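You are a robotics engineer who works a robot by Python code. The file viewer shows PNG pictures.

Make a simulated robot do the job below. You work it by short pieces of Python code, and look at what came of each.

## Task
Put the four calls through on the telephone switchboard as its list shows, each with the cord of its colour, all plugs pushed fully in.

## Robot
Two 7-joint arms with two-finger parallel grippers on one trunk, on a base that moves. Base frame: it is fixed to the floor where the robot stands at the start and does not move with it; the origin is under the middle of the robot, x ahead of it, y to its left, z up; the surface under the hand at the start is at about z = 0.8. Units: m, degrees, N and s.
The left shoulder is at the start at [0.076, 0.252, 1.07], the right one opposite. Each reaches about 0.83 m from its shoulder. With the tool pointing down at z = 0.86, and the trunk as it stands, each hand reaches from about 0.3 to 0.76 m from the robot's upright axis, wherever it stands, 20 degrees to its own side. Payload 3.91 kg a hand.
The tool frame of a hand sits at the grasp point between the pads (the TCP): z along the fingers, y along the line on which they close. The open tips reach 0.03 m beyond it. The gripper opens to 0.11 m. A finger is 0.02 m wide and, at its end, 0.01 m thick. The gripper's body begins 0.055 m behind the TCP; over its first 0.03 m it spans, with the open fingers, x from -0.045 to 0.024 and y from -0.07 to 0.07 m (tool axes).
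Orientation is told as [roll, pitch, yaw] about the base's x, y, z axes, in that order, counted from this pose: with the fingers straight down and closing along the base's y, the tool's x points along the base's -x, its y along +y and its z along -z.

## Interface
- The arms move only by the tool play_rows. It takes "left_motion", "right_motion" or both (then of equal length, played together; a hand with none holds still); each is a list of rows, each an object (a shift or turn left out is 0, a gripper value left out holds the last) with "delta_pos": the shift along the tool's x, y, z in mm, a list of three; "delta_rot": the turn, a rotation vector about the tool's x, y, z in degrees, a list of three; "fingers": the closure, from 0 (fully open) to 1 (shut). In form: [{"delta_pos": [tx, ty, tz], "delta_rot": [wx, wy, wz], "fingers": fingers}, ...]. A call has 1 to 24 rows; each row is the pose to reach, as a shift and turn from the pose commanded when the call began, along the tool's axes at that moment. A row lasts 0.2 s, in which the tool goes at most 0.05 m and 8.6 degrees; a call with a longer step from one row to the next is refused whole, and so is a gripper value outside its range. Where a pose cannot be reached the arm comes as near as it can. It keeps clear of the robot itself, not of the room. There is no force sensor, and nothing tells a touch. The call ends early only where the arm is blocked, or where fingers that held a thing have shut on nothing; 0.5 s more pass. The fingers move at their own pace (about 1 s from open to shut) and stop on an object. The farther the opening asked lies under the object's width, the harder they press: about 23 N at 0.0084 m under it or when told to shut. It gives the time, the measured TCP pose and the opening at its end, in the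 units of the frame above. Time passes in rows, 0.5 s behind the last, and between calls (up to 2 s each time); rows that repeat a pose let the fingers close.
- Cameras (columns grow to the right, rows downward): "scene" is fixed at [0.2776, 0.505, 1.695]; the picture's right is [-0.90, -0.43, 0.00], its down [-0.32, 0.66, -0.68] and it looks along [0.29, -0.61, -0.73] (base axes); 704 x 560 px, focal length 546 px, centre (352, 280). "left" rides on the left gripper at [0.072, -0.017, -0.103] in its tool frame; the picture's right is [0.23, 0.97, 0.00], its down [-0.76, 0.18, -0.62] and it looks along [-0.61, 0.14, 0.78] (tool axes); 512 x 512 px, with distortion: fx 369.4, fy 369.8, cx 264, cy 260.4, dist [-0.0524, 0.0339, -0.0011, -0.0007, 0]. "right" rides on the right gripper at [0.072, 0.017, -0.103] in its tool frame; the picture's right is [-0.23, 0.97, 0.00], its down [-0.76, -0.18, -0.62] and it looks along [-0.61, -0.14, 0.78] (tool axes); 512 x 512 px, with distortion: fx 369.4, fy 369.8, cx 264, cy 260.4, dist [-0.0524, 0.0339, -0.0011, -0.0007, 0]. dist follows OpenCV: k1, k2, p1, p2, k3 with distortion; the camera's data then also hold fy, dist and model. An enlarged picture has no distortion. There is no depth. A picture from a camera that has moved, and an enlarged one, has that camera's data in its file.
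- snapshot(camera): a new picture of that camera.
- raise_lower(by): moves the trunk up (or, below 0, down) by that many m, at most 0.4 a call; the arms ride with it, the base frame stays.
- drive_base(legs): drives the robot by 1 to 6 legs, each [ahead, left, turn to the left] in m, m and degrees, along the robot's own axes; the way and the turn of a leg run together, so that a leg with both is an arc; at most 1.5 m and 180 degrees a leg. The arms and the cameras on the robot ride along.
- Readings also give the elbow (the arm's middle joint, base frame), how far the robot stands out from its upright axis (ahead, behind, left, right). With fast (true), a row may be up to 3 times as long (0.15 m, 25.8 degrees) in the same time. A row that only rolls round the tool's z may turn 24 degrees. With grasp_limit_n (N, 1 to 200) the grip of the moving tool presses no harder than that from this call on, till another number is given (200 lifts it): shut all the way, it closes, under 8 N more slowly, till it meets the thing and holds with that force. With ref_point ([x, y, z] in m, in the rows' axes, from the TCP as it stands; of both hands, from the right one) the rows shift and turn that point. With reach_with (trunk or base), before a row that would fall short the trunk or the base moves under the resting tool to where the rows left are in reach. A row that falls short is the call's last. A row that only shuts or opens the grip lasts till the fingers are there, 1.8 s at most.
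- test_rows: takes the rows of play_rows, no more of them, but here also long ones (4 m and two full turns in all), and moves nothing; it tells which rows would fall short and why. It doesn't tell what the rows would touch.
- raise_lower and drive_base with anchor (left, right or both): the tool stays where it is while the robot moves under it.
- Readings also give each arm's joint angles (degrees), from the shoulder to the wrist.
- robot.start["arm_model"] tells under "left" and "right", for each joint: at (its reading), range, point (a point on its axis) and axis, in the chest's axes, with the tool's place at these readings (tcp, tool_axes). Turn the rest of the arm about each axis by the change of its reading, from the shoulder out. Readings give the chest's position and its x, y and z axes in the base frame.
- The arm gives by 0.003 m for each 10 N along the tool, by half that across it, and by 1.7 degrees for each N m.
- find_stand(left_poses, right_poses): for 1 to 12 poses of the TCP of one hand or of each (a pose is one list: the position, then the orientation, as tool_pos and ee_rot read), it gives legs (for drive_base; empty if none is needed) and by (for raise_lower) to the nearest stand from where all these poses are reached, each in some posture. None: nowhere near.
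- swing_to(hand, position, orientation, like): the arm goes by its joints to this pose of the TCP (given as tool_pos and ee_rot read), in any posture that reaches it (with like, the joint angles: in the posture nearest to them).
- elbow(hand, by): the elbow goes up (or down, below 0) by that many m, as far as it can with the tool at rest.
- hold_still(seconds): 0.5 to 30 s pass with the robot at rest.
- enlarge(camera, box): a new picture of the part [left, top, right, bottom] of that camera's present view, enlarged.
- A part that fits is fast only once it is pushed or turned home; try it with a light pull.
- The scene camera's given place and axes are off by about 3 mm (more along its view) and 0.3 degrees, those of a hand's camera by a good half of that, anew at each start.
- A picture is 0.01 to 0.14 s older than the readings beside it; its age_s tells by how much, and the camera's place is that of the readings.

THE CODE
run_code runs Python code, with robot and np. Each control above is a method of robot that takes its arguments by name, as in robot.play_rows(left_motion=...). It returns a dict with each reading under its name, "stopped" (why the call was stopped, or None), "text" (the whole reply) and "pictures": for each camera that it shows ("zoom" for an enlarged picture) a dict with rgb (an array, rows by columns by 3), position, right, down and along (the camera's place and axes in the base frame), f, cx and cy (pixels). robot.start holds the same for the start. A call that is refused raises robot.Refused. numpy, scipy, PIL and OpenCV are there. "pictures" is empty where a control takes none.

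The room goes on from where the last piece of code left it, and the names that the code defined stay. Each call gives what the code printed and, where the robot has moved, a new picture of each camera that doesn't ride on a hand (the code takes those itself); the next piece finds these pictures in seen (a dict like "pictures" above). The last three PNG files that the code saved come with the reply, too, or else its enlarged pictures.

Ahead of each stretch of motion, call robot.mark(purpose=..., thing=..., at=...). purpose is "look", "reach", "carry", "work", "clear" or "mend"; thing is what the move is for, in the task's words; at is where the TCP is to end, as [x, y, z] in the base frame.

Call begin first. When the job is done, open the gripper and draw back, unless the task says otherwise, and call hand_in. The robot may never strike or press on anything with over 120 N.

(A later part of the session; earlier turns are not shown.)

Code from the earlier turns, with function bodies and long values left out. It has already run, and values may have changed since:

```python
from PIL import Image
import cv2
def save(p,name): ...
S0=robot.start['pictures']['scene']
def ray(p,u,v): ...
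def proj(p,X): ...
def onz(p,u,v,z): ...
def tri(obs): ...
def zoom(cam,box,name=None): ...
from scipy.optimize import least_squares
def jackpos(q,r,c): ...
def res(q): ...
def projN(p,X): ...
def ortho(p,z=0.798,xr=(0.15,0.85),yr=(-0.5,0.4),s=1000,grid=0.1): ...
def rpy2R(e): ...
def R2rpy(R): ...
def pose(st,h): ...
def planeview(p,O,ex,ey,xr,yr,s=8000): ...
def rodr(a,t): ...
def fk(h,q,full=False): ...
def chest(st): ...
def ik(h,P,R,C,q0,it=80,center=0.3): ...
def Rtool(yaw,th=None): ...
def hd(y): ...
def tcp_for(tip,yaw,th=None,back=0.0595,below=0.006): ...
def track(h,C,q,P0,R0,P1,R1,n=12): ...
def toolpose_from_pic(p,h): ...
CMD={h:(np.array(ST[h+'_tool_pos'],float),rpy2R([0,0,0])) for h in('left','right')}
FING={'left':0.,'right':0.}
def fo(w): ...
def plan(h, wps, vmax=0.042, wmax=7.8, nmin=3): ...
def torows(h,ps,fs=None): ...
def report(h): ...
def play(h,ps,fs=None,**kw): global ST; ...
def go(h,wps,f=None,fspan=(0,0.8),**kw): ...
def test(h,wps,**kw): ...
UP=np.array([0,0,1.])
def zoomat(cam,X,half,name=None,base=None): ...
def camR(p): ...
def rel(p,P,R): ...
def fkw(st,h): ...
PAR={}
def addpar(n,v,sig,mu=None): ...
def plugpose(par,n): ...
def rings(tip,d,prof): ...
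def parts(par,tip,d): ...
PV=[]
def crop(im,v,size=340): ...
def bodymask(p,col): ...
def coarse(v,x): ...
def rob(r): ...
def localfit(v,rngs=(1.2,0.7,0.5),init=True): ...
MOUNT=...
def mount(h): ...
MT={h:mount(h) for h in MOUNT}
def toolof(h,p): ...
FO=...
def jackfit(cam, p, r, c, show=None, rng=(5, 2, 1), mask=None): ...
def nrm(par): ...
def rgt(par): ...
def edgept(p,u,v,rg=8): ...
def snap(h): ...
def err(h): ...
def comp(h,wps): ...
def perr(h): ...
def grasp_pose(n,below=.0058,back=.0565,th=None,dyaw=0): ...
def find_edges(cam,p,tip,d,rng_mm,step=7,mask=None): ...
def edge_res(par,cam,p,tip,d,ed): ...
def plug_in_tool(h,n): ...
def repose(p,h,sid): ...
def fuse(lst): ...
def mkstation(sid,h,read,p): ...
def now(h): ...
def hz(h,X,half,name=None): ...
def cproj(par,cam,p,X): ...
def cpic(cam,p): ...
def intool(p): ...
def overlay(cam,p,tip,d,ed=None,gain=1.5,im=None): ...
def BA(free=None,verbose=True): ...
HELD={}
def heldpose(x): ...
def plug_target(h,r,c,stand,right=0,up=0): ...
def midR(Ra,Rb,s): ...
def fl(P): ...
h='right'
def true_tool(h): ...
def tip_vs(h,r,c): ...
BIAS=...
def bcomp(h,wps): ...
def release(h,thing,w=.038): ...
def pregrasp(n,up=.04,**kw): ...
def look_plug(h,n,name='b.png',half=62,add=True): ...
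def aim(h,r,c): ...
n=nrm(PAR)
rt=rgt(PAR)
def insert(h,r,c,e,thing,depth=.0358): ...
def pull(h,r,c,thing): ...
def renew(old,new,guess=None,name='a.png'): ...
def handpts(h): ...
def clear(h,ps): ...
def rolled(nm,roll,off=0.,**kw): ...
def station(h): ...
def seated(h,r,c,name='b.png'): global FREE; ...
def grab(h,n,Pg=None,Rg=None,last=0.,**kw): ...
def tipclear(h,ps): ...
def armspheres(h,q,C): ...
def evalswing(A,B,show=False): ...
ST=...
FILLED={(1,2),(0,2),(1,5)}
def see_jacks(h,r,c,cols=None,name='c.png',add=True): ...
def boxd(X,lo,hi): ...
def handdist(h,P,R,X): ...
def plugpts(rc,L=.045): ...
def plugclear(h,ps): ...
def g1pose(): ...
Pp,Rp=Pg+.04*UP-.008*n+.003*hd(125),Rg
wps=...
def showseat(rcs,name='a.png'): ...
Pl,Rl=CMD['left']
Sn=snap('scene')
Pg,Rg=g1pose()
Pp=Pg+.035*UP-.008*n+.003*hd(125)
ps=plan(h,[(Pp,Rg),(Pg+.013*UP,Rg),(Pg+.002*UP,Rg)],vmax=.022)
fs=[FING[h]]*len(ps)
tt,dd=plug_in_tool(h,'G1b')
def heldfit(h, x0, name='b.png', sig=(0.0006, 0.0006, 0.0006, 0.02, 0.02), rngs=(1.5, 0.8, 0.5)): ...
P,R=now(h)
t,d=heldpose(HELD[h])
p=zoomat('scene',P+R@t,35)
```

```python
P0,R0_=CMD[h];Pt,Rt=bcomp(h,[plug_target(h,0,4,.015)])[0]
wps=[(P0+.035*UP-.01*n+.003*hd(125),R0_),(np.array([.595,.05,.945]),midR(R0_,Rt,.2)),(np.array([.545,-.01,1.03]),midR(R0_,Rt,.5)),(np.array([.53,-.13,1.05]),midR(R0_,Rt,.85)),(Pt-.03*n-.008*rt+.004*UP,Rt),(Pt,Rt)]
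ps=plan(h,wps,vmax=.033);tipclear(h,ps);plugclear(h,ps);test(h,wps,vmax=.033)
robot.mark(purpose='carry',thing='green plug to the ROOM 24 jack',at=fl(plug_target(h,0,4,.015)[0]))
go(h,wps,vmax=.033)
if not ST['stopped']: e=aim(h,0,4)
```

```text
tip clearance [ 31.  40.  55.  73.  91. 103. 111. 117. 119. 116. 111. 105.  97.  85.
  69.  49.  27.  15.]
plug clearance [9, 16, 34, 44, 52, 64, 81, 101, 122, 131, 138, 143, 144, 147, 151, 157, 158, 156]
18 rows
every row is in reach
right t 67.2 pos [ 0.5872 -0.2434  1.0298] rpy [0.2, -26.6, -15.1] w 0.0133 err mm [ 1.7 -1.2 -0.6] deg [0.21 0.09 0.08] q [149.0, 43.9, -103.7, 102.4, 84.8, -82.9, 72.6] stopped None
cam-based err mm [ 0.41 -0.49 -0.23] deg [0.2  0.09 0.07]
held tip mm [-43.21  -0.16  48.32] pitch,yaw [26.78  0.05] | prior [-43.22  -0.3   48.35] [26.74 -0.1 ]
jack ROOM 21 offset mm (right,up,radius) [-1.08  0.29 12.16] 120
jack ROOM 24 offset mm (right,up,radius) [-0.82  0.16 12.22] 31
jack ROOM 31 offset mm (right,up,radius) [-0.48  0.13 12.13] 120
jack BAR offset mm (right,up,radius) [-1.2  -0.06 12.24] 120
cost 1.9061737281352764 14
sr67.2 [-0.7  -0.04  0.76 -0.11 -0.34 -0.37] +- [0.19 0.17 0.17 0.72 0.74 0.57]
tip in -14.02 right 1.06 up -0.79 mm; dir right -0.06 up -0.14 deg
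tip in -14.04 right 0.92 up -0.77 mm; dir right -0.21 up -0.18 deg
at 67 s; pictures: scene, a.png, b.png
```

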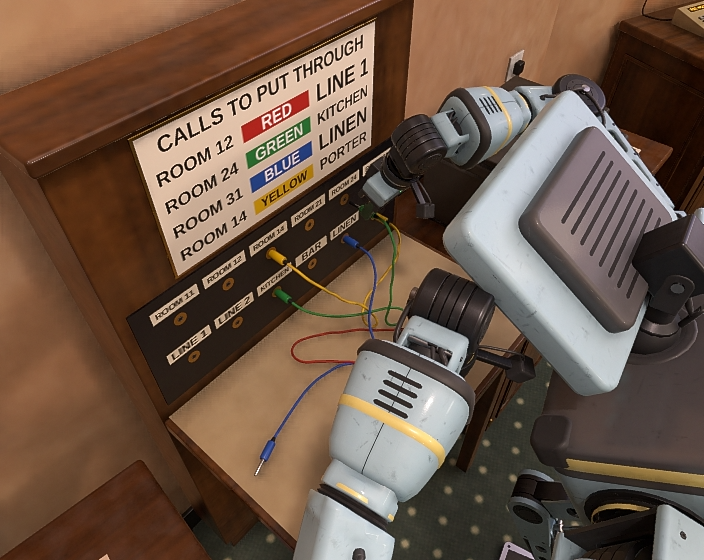

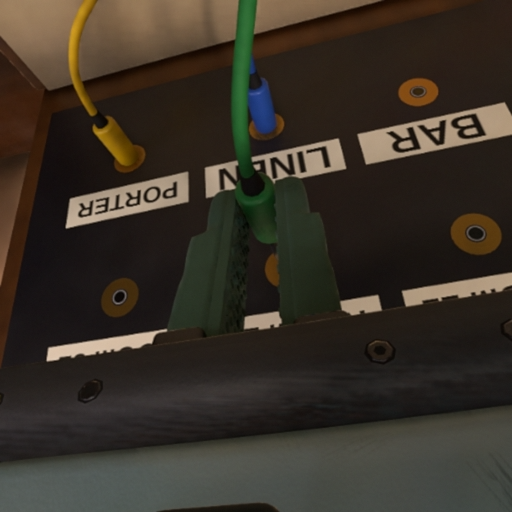

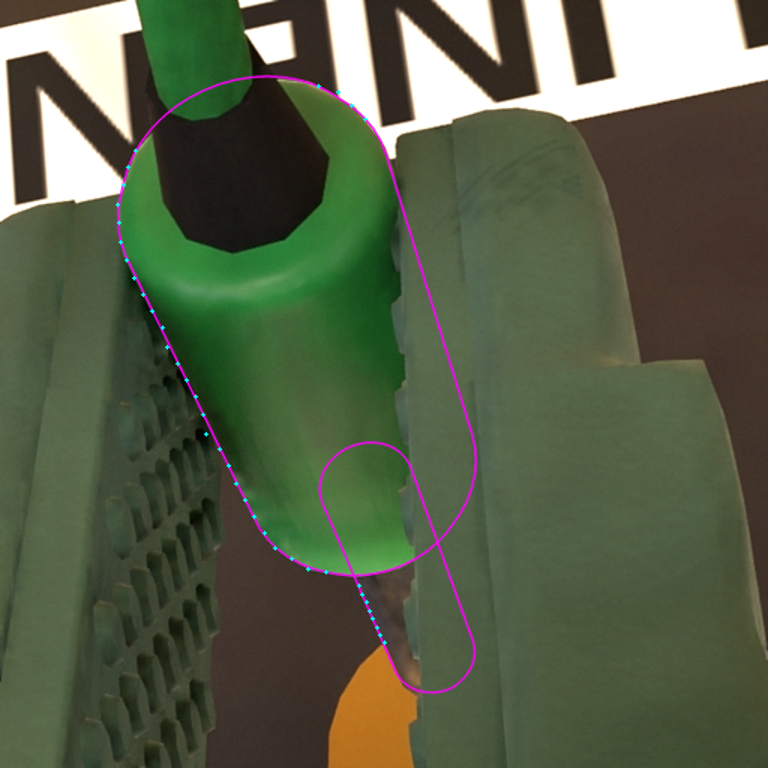

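```python
BIAS['right']=(np.array([.0005,-.001,-.0005]),np.eye(3))
insert(h,0,4,e,'push the green plug into ROOM 24',depth=.036)
zoomat('scene',jackpos(PAR['Q'],0,4),35,'a.png');
```

```text
right t 69.2 pos [ 0.6274 -0.2552  1.0305] rpy [0.0, -25.6, -15.0] w 0.0133 err mm [-6.6 -0.8 -0.7] deg [0.3  1.1  0.09] q [146.7, 40.1, -104.1, 90.6, 85.8, -81.0, 64.9] stopped None
cam-based err mm [-6.83 -0.5  -0.72] deg [0.24 1.03 0.08]
jack ROOM 21 offset mm (right,up,radius) [ 0.99 -0.66 12.2 ] 68
jack ROOM 31 offset mm (right,up,radius) [ 1.48 -0.68 12.11] 120
jack BAR offset mm (right,up,radius) [ 0.92 -1.2  12.24] 120
tip in 28.50 right -0.03 up -0.55 mm; dir right -0.23 up -1.08 deg
at 69 s; pictures: scene, c.png, b.png, a.png
```

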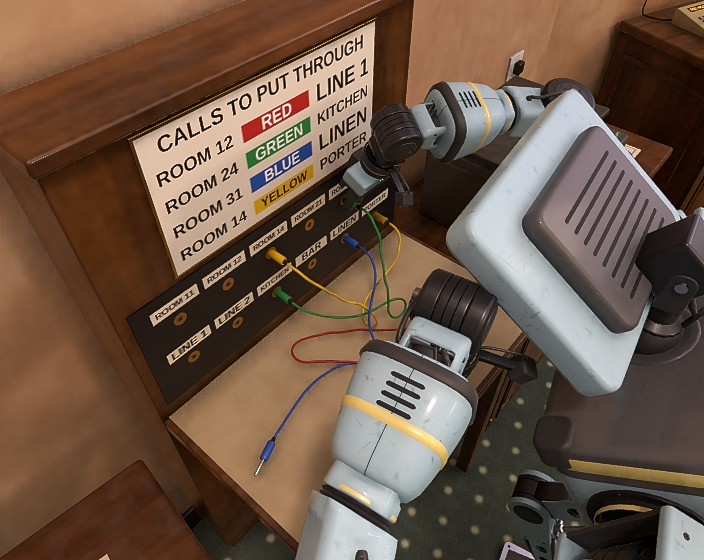

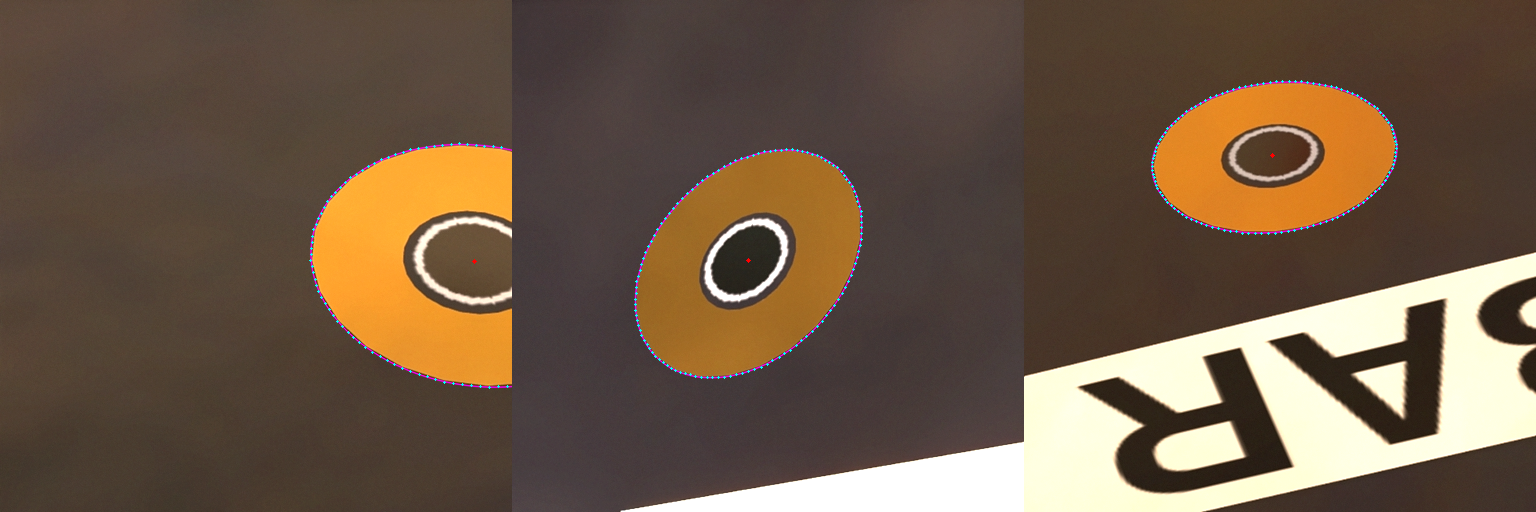

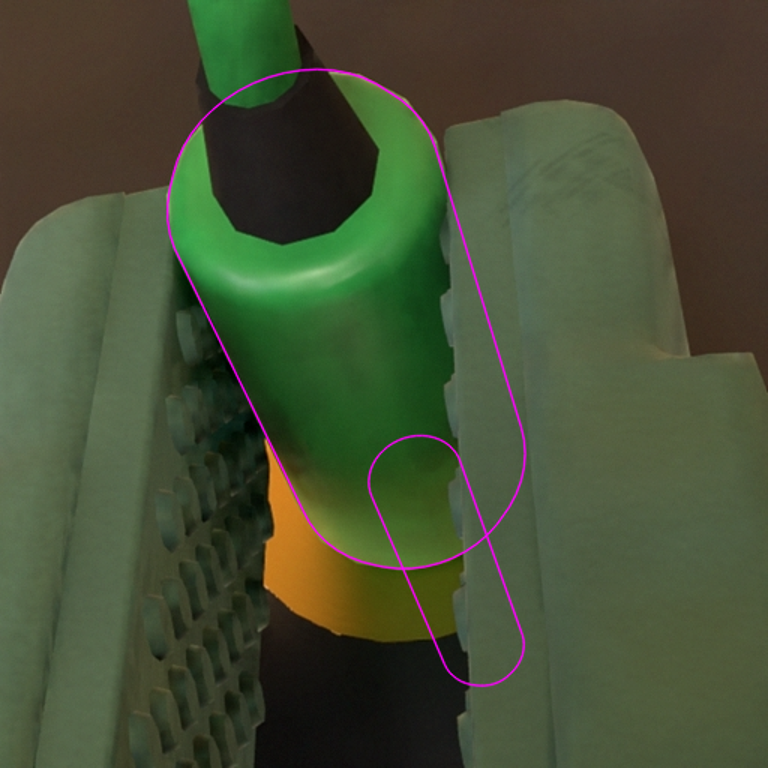

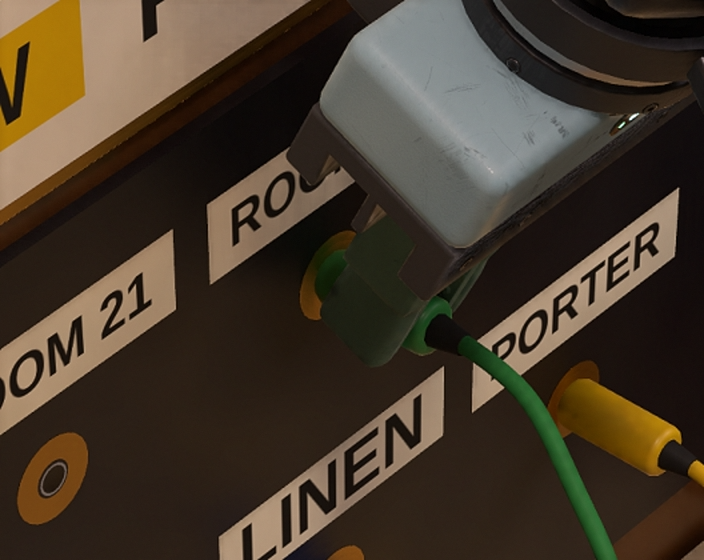

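```python
pull(h,0,4,'light pull on the green plug in ROOM 24');FILLED.add((0,4))
save(snap('left'),'a.png');Zs4=zoom('scene',[280,270,430,390],'b.png');Zl4=zoom('left',[0,90,220,310],'c.png')
```

```text
right t 69.9 pos [ 0.6266 -0.2553  1.0293] rpy [0.1, -26.8, -15.0] w 0.0133 err mm [ 1.3 -3.3 -1.9] deg [ 0.07 -0.08  0.13] q [146.9, 40.9, -104.0, 92.5, 84.6, -80.6, 66.2] stopped None
cam-based err mm [ 1.45 -2.83 -1.78] deg [ 0.15 -0.07  0.17]
jack ROOM 21 offset mm (right,up,radius) [ 0.94 -0.79 12.16] 68
jack ROOM 31 offset mm (right,up,radius) [ 1.34 -0.81 12.09] 120
jack BAR offset mm (right,up,radius) [ 1.   -0.91 12.19] 120
tip in 28.41 right -0.05 up -0.32 mm; dir right -0.34 up -0.01 deg
at 70 s; pictures: scene, a.png, b.png, c.png
```

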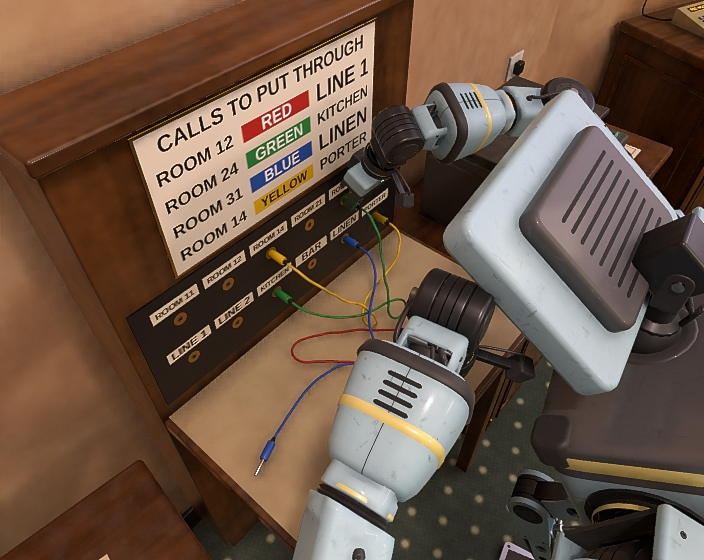

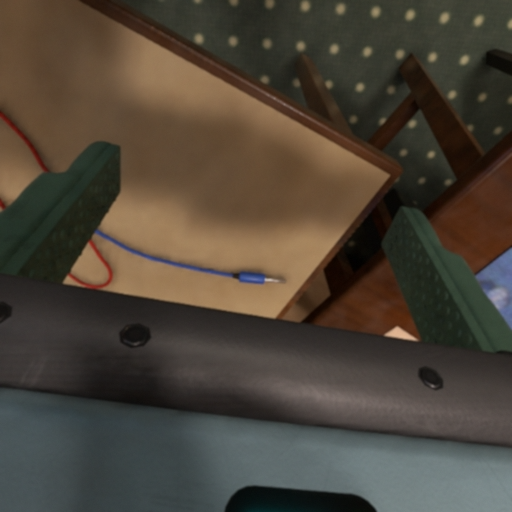

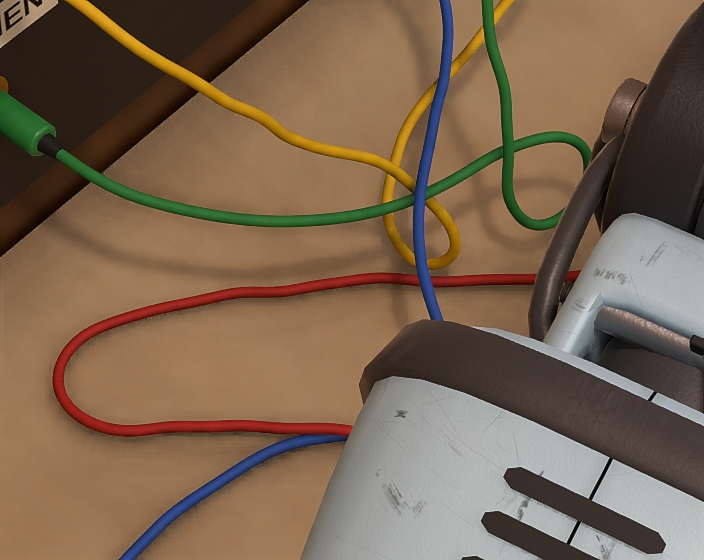

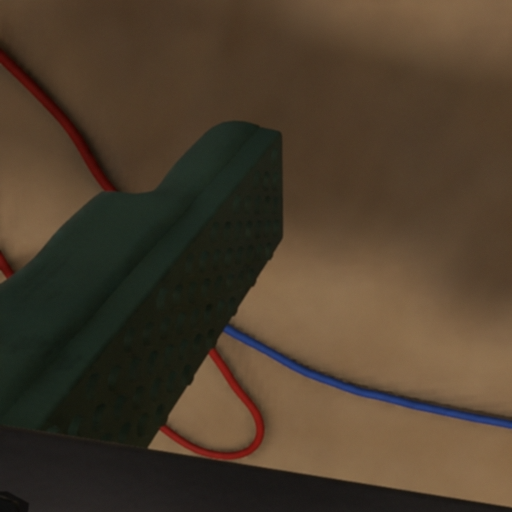

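```python
P,R=CMD[h];park=(np.array([.43,-.36,1.07]),Rtool(35,8))
wps=[(P+.035*UP-.025*n,R),park];test(h,wps)
release(h,'green plug in ROOM 24',w=.036)
go(h,wps,vmax=.036)
Rn=snap(h);save(Rn,'a.png');Image.fromarray(ortho(cpic('right',Rn),z=.807)).save('b.png')
```

```text
10 rows
every row is in reach
right t 70.5 pos [ 0.6267 -0.253   1.0305] rpy [0.2, -26.7, -15.1] w 0.0362 err mm [ 1.4 -1.  -0.7] deg [ 0.18 -0.01  0.08] q [147.0, 40.9, -104.0, 92.7, 84.6, -80.7, 66.4] stopped None
right t 72.9 pos [ 0.4315 -0.3615  1.0701] rpy [0.3, -8.0, 34.8] w 0.0362 err mm [ 1.5 -1.5  0.1] deg [ 0.24  0.17 -0.16] q [151.4, 71.7, -90.3, 113.1, 109.3, -103.5, 10.2] stopped None
at 73 s; pictures: scene, a.png, b.png
```

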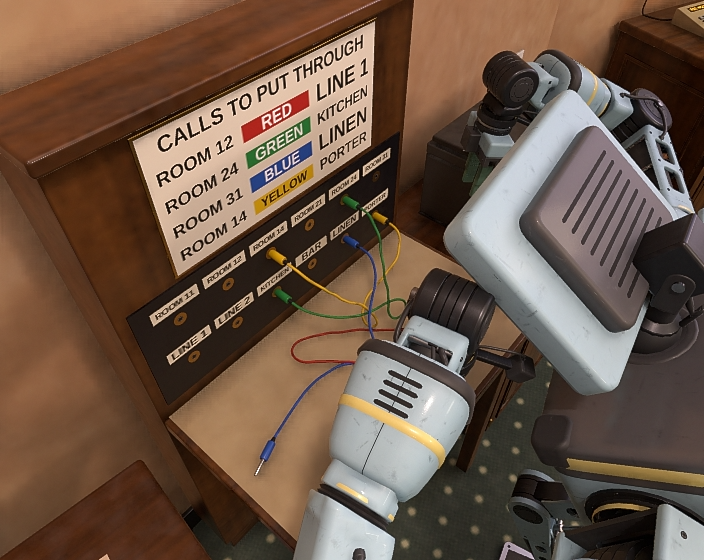

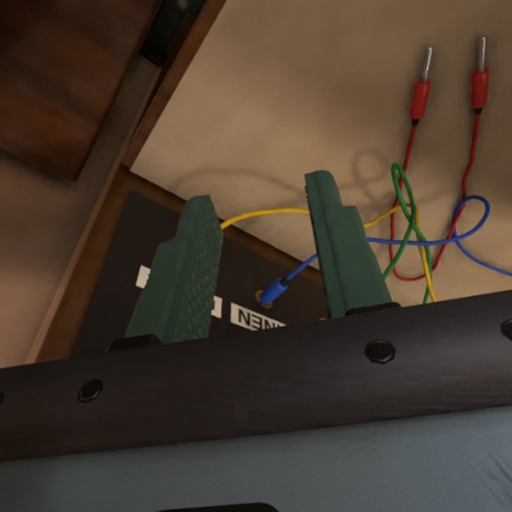

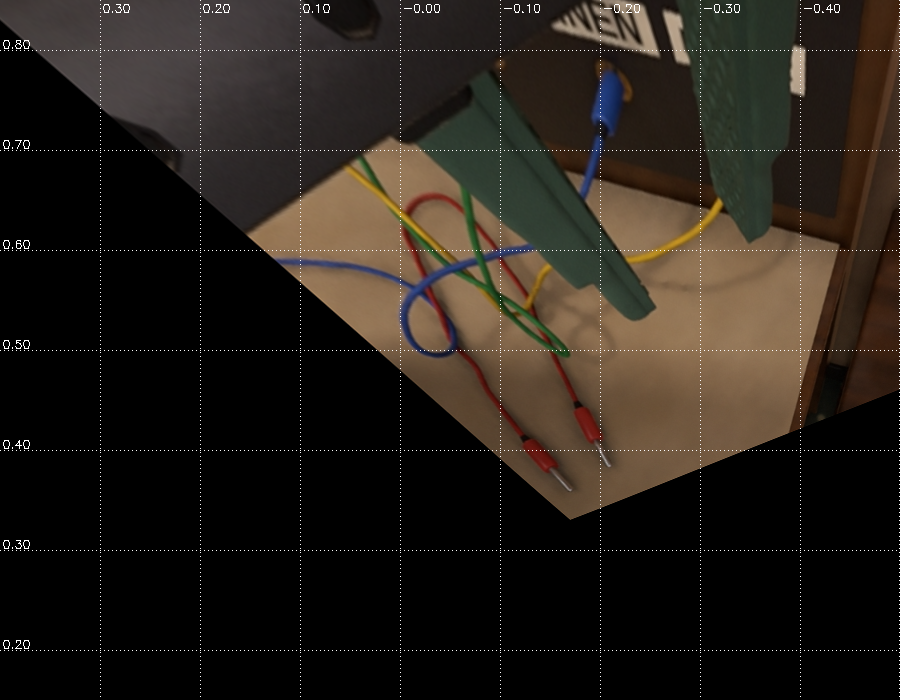

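```python
BIAS['right']=(np.array([.001,-.0013,-.0004]),np.eye(3))
Zr5=zoom('right',[372,145,512,285]);Image.fromarray(np.clip(Zr5['rgb']*1.5,0,255).astype(np.uint8)).resize((1024,1024),Image.BICUBIC).save('a.png')
cp=cpic('right',Rn);ims=[]
for nm,a,b in [('Rab',(483,36),(478,114)),('Rbb',(431,47),(414,125))]:
    a=onz(cp,*a,.809);b=onz(cp,*b,.809);addpar(nm,[a[0],a[1],0,np.arctan2(*(a-b)[1::-1]),0],[.02,.02,.0003,.2,.006])
    t,d=plugpose(PAR,nm);p=hz('right',t-.035*d,60);v=dict(cam='right',p=p,n=nm,mask=None);localfit(v);PAR[nm][[0,1,3]]=v['x'][[0,1,3]];PV.append(v);BA(free=[nm]);print(np.degrees(PAR[nm][3]));ims.append(overlay('right',p,*plugpose(PAR,nm),v['ed']))
Image.fromarray(np.hstack(ims)).save('b.png')
Lk=zoom('left',[0,110,190,300]);Ll=zoom('left',[322,170,512,360]);Image.fromarray(np.clip(np.hstack([Lk['rgb'],Ll['rgb']])*1.6,0,255).astype(np.uint8)).save('c.png')
```

```text
cost 1.8400767653765195 61
Rab [  362.19  -172.05     0.01 -2402.55    -0.29] +- [0.25 0.35 0.3  6.36 5.86]
-137.65601261127046
cost 1.6670210427157959 61
Rbb [  386.01  -210.18    -0.   -2654.18    -0.03] +- [ 0.33  0.46  0.3  14.8   5.91]
-152.07308475471842
at 73 s; pictures: a.png, b.png, c.png
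```

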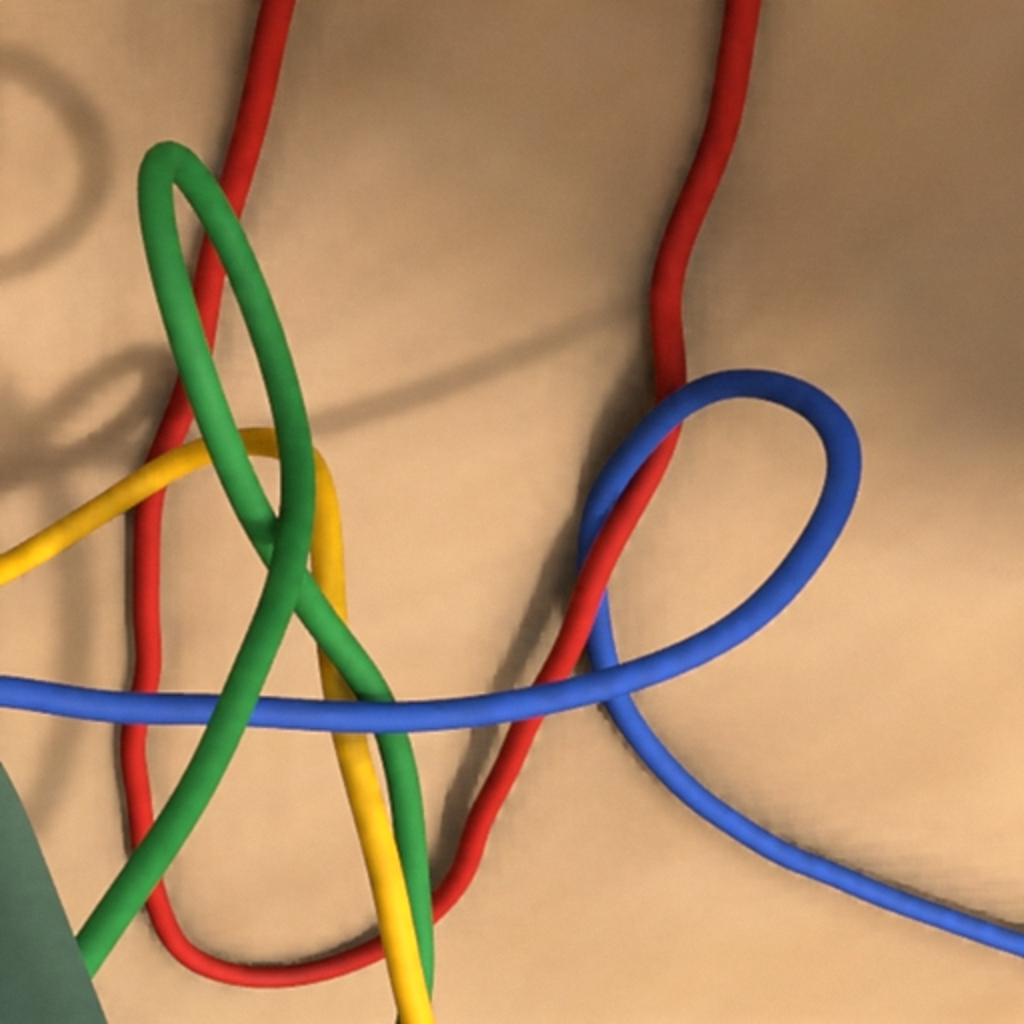

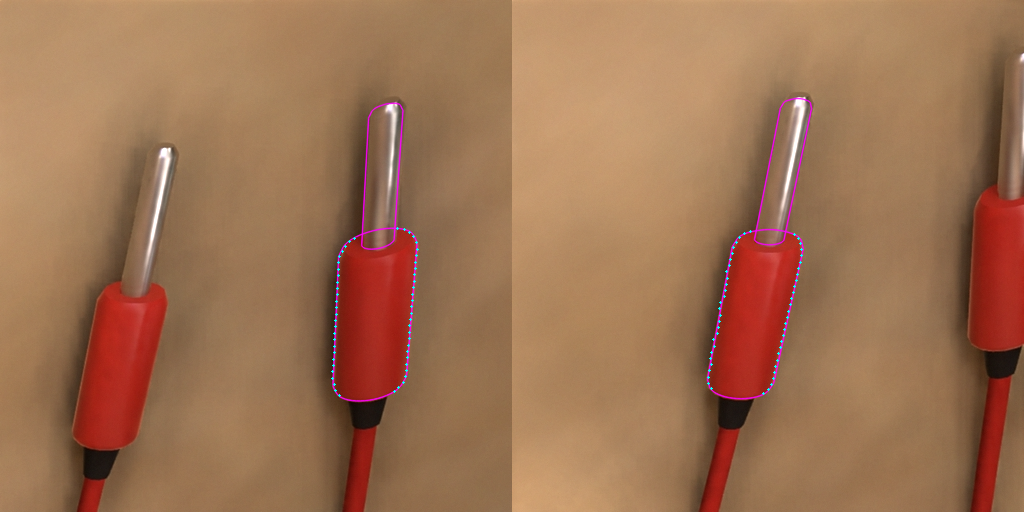

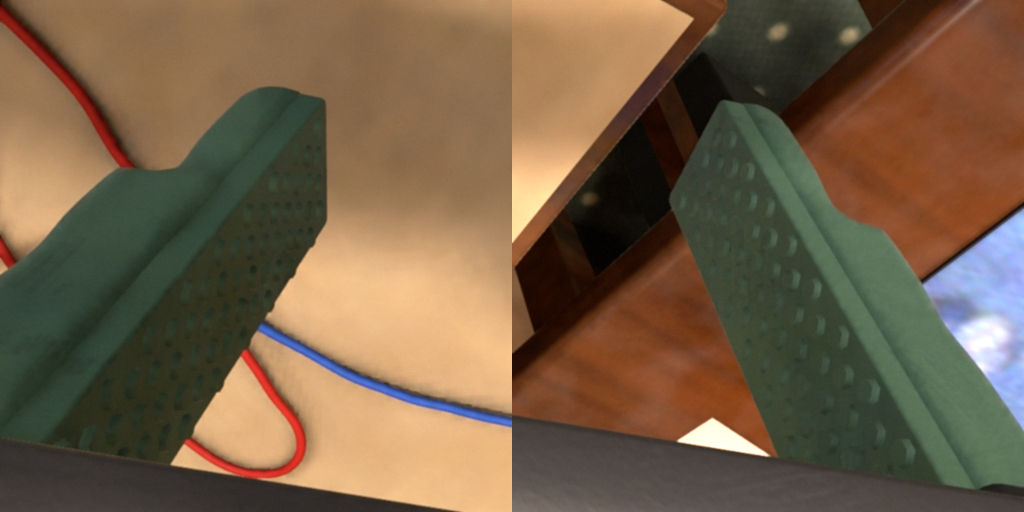

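```python
h='left'
CMD[h]=(np.array([.3365,.1423,1.0795]),rpy2R([0,-.1,0]));print(pose(ST,h)[0],fkw(ST,h)[0])
MOUNT['left']+=[rel(snap(h),*pose(ST,h)),rel(snap(h),*CMD[h])];print(MOUNT['left'],MT)
sid=station(h);repose(Lk,h,sid);repose(Ll,h,sid)
FO+=[('left',Lk,1,-1,.11,326,97),('left',Lk,-1,-1,.11,327.5,219),('left',Ll,1,1,.11,210,98.5),('left',Ll,-1,1,.11,157,201)]
BA(verbose=['scene','left','right','Q','zs','shape','fing']);n=nrm(PAR);rt=rgt(PAR)
Pp,Rp=pregrasp('Rab',up=.05,back=.056);P,R=CMD[h]
wps=[(np.array([.39,-.03,1.02]),midR(R,Rp,.6)),(Pp+.045*UP+[0,.01,0],midR(R,Rp,.96)),(Pp,Rp)]
test(h,wps);plugclear(h,plan(h,wps))
robot.mark(purpose='reach',thing='first plug of the red cord',at=fl(grasp_pose('Rab')[0]))
go(h,wps,f=fo(.036))
print('fk err',(fkw(ST,h)[0]-CMD[h][0])*1000)
if not ST['stopped']:
    look_plug(h,'Rab');Lf=repose(zoom('left',[160,140,360,340]),h,station(h));Image.fromarray(np.clip(Lf['rgb']*1.8,0,255).astype(np.uint8)).resize((1024,1024),Image.BICUBIC).save('c.png')
```

```text
[0.3372 0.1422 1.0794] [0.3378 0.1418 1.08  ]
[(array([ 0.0732, -0.0158, -0.1029]), array([-32.4004, -25.6701,  73.7234])), (array([ 0.0725, -0.0159, -0.1034]), array([-32.4811, -25.7638,  73.6151])), (array([ 0.0736, -0.0165, -0.104 ]), array([-32.4139, -25.7421,  73.7527])), (array([ 0.0729, -0.0166, -0.1039]), array([-32.4139, -25.7421,  73.7527]))] {'right': (array([ 0.0716,  0.017 , -0.1033]), array([[-0.2282, -0.7615, -0.6067],
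       [ 0.9736, -0.1787, -0.1419],
       [-0.0004, -0.623 ,  0.7822]])), 'left': (array([ 0.0729, -0.0158, -0.1032]), array([[ 0.229 , -0.7621, -0.6056],
       [ 0.9734,  0.1795,  0.1422],
       [ 0.0003, -0.622 ,  0.783 ]]))}
cost 85.07650554965788 2247
scene [ 0.49 -0.92  3.38 -0.86  3.53  0.92] +- [1.08 1.15 0.79 1.   0.97 0.8 ]
left [-0.84  2.29  1.88  3.45  0.56 -1.42] +- [0.34 0.59 0.54 1.66 1.86 1.53]
right [ 0.78 -1.85  0.56  0.89  0.16 -2.  ] +- [0.2  0.51 0.43 0.99 1.19 0.49]
Q [ 631.99 -358.92  901.13 -264.84  100.01  104.97] +- [0.31 0.26 0.61 0.8  0.06 0.11]
zs [808.91] +- [0.63]
shape [ 3.09 28.08 34.28  7.45  2.09  1.17] +- [0.03 0.25 0.21 0.03 0.17 0.31]
fing [ 9.56 27.48  0.45] +- [0.07 0.84 0.14]
20 rows
every row is in reach
plug clearance [327, 318, 307, 298, 284, 270, 258, 241, 224, 210, 198, 190, 182, 170, 159, 150, 145, 132, 118, 112]
left t 77.3 pos [ 0.41   -0.127   0.8807] rpy [-0.4, -27.2, -137.3] w 0.0359 err mm [-0.8  1.  -1.2] deg [0.13 0.39 0.11] q [107.5, 0.4, -76.4, 85.0, 96.9, -86.5, -54.6] stopped None
fk err [ 0.0873  0.592  -0.941 ]
cam-based err mm [-0.37  0.34 -0.33] deg [0.08 0.33 0.01]
local [ 0.3622 -0.172   0.0004 -2.4039  0.004 ] before [ 0.3621 -0.1725  0.     -2.4014 -0.0002]
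cost 5.306104449275751 167
Rab [  362.05  -172.34    -0.02 -2403.64     1.98] +- [0.16 0.24 0.24 2.29 4.5 ]
sl77.3 [0.09 0.   0.06 0.02 0.1  0.02] +- [0.18 0.32 0.37 0.77 0.75 0.79]
at 77 s; pictures: scene, a.png, b.png, c.png
```

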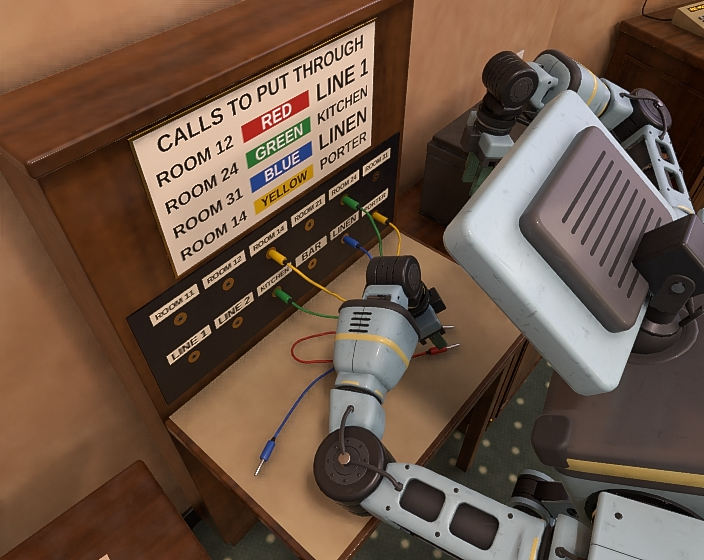

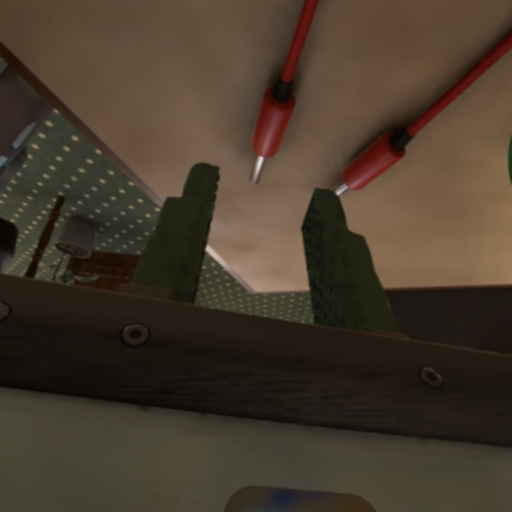

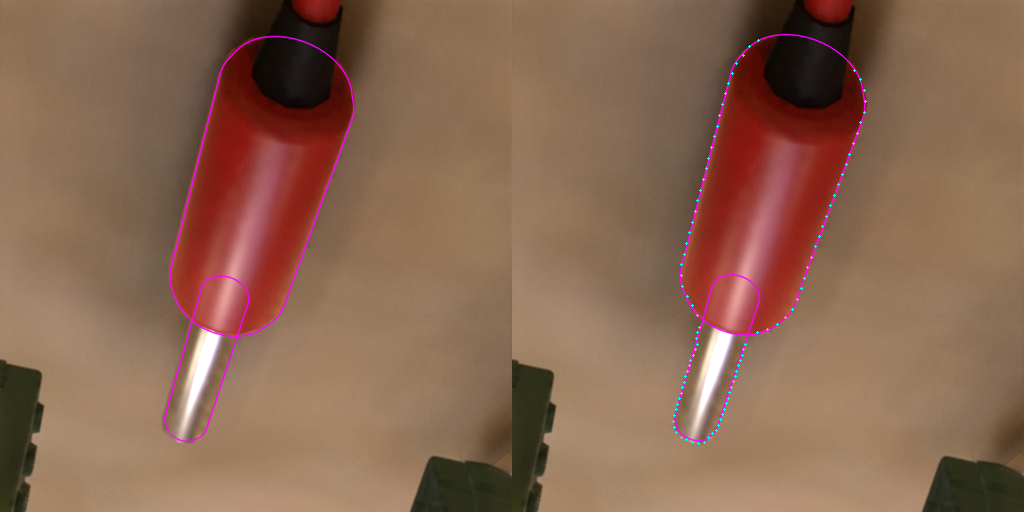

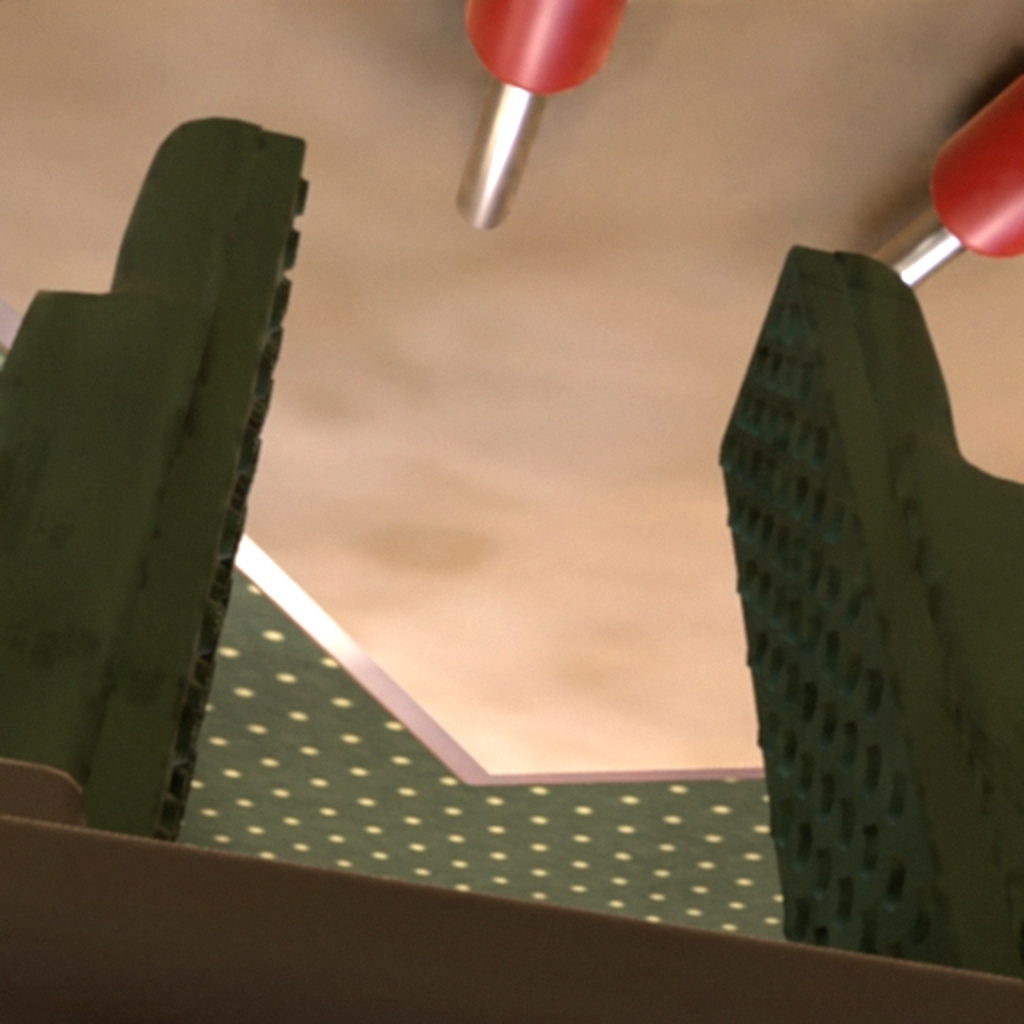

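```python
FO+=[('left',Lf,1,-1,.036,152.7,69),('left',Lf,1,1,.036,396,122.7),('left',Lf,-1,1,.036,359.7,229)]
t,d=plugpose(PAR,'Rab');v=dict(cam='scene',p=zoomat('scene',t-.04*d,40),n='Rab',mask=None);im=localfit(v);PV.append(v);Image.fromarray(im).save('c.png')
BA(verbose=['left','zs','fing','Rab',station(h)]);n=nrm(PAR);rt=rgt(PAR)
BIAS['left']=(np.array([-.0002,.0003,-.0004]),np.eye(3))
def grab(h,n,Pg=None,Rg=None,last=0.,**kw):
    if Pg is None: Pg,Rg=grasp_pose(n,**kw)
    w=comp(h,[(Pg+.014*UP-.0005*hd(np.degrees(PAR[n][3])),Rg),(Pg+last*UP,Rg),(Pg,Rg)])
    ps=plan(h,w[:2],vmax=.018);fs=[FING[h]]*len(ps)
    if last: ps.append(w[2]);fs.append(fo(.022))
    play(h,ps+[ps[-1]],fs+[1.0]);perr(h)
    tt,dd=plug_in_tool(h,n)
    HELD[h],_=heldfit(h,np.array([tt[0],0,tt[2],np.arctan2(dd[2],-dd[0]),0]),sig=(.001,.0005,.0005,.005,.006));save(snap(h),'a.png')
grab(h,'Rab',back=.056,below=.006)
P,R=now(h);t,d=heldpose(HELD[h]);p=zoomat('scene',P+R@t,35);Image.fromarray(overlay('scene',p,P+R@t,R@d)).save('c.png')
```

```text
cost 103.7936242255644 2400
left [-0.71  1.67  2.12  3.49  0.16 -2.16] +- [0.3  0.54 0.51 1.61 1.73 1.46]
zs [808.29] +- [0.56]
fing [ 9.65 28.35  0.68] +- [0.06 0.75 0.11]
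Rab [  361.79  -172.06    -0.09 -2403.67     2.1 ] +- [0.35 0.4  0.26 2.74 4.62]
sl77.3 [-0.15 -0.08 -0.01  0.08 -0.08 -0.05] +- [0.28 0.3  0.38 0.77 0.77 0.79]
left t 79.1 pos [ 0.4056 -0.1318  0.8316] rpy [0.3, -26.8, -138.1] w 0.0133 err mm [-1.2  0.1 -0.7] deg [ 0.02 -0.   -0.24] q [103.1, 0.2, -79.4, 84.3, 92.4, -83.0, -56.8] stopped None
cam-based err mm [-0.61  0.23 -0.4 ] deg [-0.05 -0.02 -0.26]
corner back 55.9 below 6.1 tip [-42.8809   0.2288  48.2077] dir [-0.8933  0.0047  0.4495]
held tip mm [-41.7    0.08  48.09] pitch,yaw [26.62  0.09] | prior [-42.88   0.    48.21] [26.71  0.  ]
at 79 s; pictures: scene, b.png, a.png, c.png
```

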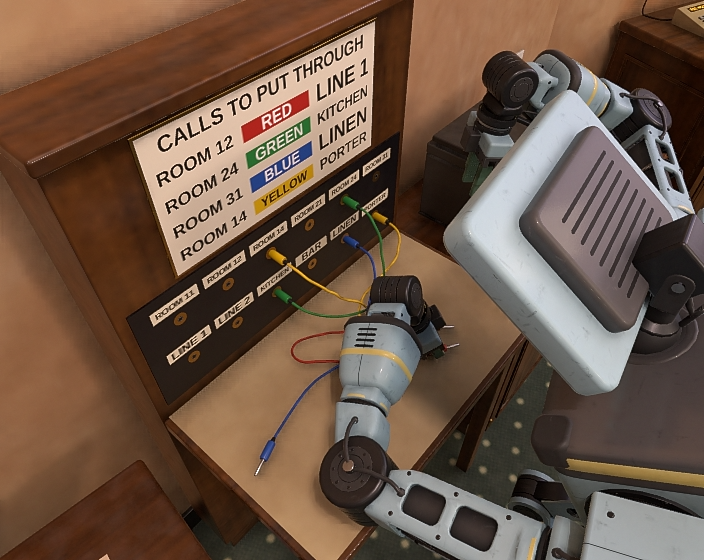

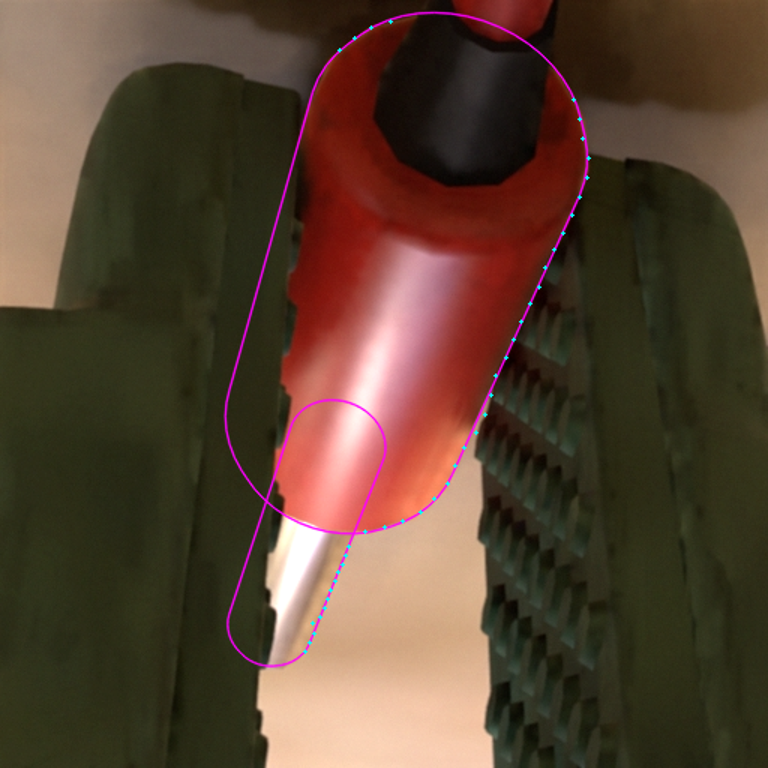

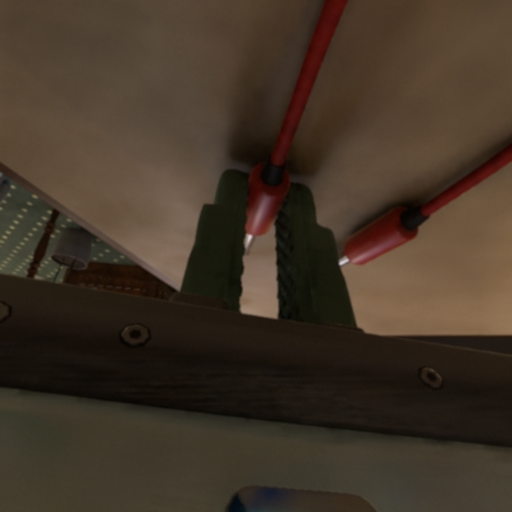

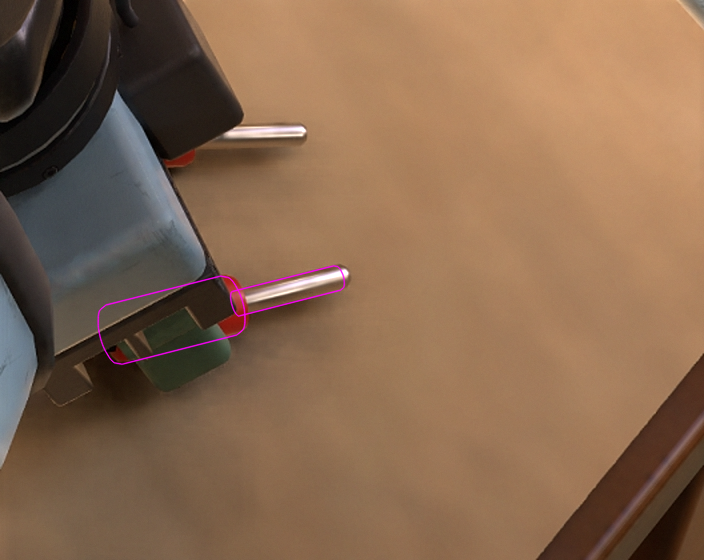

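```python
P0,R0_=CMD[h];Pt,Rt=bcomp(h,[plug_target(h,1,0,.015)])[0]
wps=[(P0+.04*UP+[0,.006,0],midR(R0_,Rt,.03)),(np.array([.46,.01,.93]),midR(R0_,Rt,.38)),(np.array([.57,.115,.945]),midR(R0_,Rt,.76)),(Pt-.03*n+.003*UP,midR(R0_,Rt,.99)),(Pt,Rt)]
ps=plan(h,wps,vmax=.033);tipclear(h,ps);plugclear(h,ps);test(h,wps,vmax=.033)
robot.mark(purpose='carry',thing='red plug to the LINE 1 jack',at=fl(plug_target(h,1,0,.015)[0]))
go(h,wps,vmax=.033)
if not ST['stopped']: e=aim(h,1,0)
```

```text
tip clearance [308. 307. 301. 292. 282. 270. 257. 242. 226. 208. 188. 167. 146. 125.
 102.  78.  52.  28.  15.]
plug clearance [112, 117, 127, 137, 136, 139, 136, 136, 141, 151, 152, 156, 155, 153, 151, 145, 143, 140, 137]
19 rows
every row is in reach
left t 83.4 pos [0.6916 0.1424 0.9265] rpy [0.2, -26.6, -15.3] w 0.0133 err mm [-0.1 -0.4  1.1] deg [ 0.18 -0.03  0.03] q [114.0, 25.6, -72.2, 76.0, 65.0, -79.8, 32.6] stopped None
cam-based err mm [-0.21  0.12  0.04] deg [ 0.2  -0.1   0.01]
held tip mm [-41.67   0.03  48.05] pitch,yaw [26.59  0.06] | prior [-41.7    0.08  48.09] [26.62  0.09]
jack LINE 1 offset mm (right,up,radius) [ 0.25 -0.62 12.27] 38
jack LINE 2 offset mm (right,up,radius) [ 0.28 -0.19 12.15] 120
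cost 1.7853066103961213 10
sl83.4 [ 0.17  0.37  0.01 -0.2   0.05  0.46] +- [0.21 0.19 0.33 0.77 0.77 0.75]
tip in -14.81 right -0.18 up 0.82 mm; dir right -0.01 up 0.05 deg
tip in -14.86 right -0.13 up 0.85 mm; dir right 0.02 up 0.07 deg
at 83 s; pictures: scene, a.png, b.png, c.png
```

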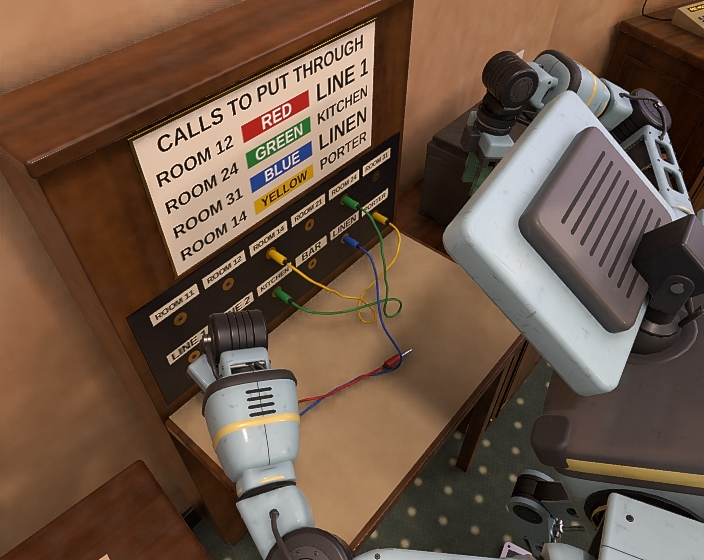

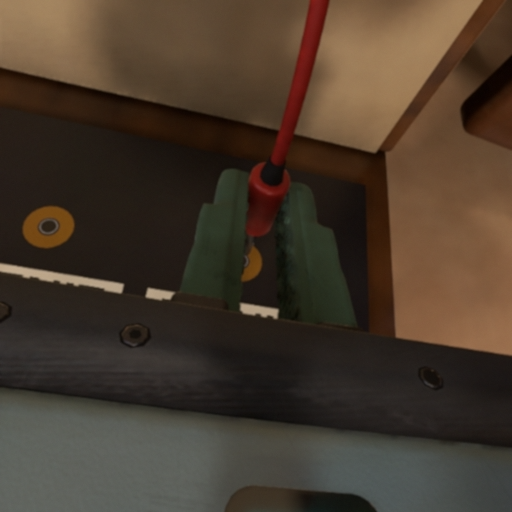

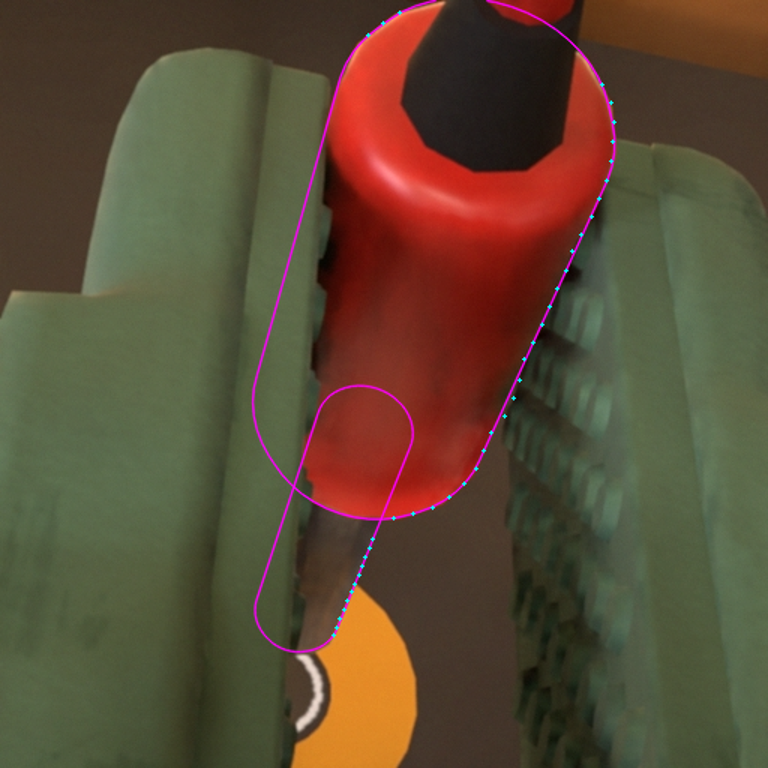

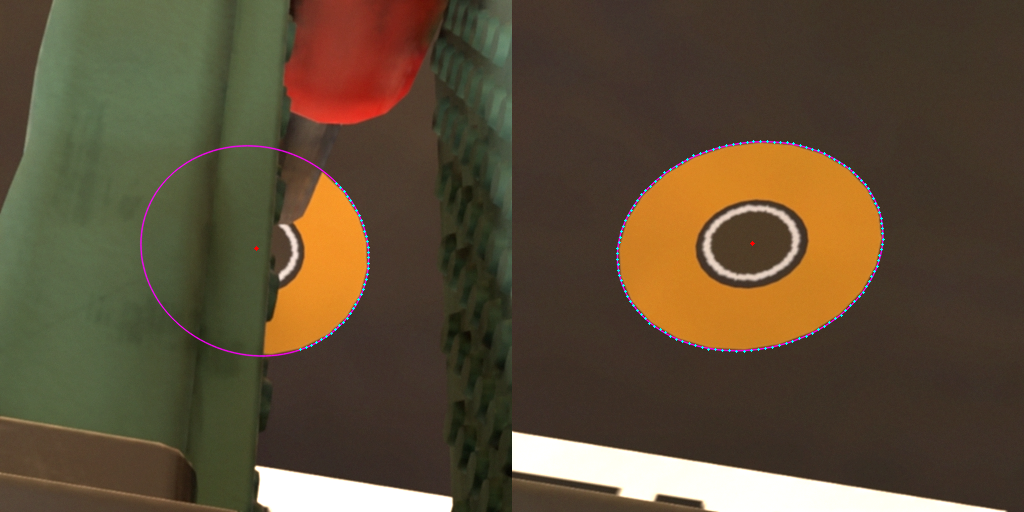

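```python
insert(h,1,0,e,'push the red plug into LINE 1',depth=.036)
Zs5=zoom('scene',[290,320,430,430],'a.png')
```

```text
left t 85.4 pos [0.7348 0.1315 0.9249] rpy [0.3, -25.4, -15.3] w 0.0133 err mm [-5.9  2.1  0.3] deg [0.58 1.1  0.08] q [116.4, 16.6, -72.9, 57.4, 66.8, -77.0, 23.8] stopped None
cam-based err mm [-6.52  2.    0.49] deg [ 0.56  1.07 -0.01]
jack LINE 2 offset mm (right,up,radius) [-0.39  0.59 12.1 ] 77
tip in 28.42 right 0.27 up -1.50 mm; dir right 0.04 up -1.15 deg
at 85 s; pictures: scene, c.png, b.png, a.png
```

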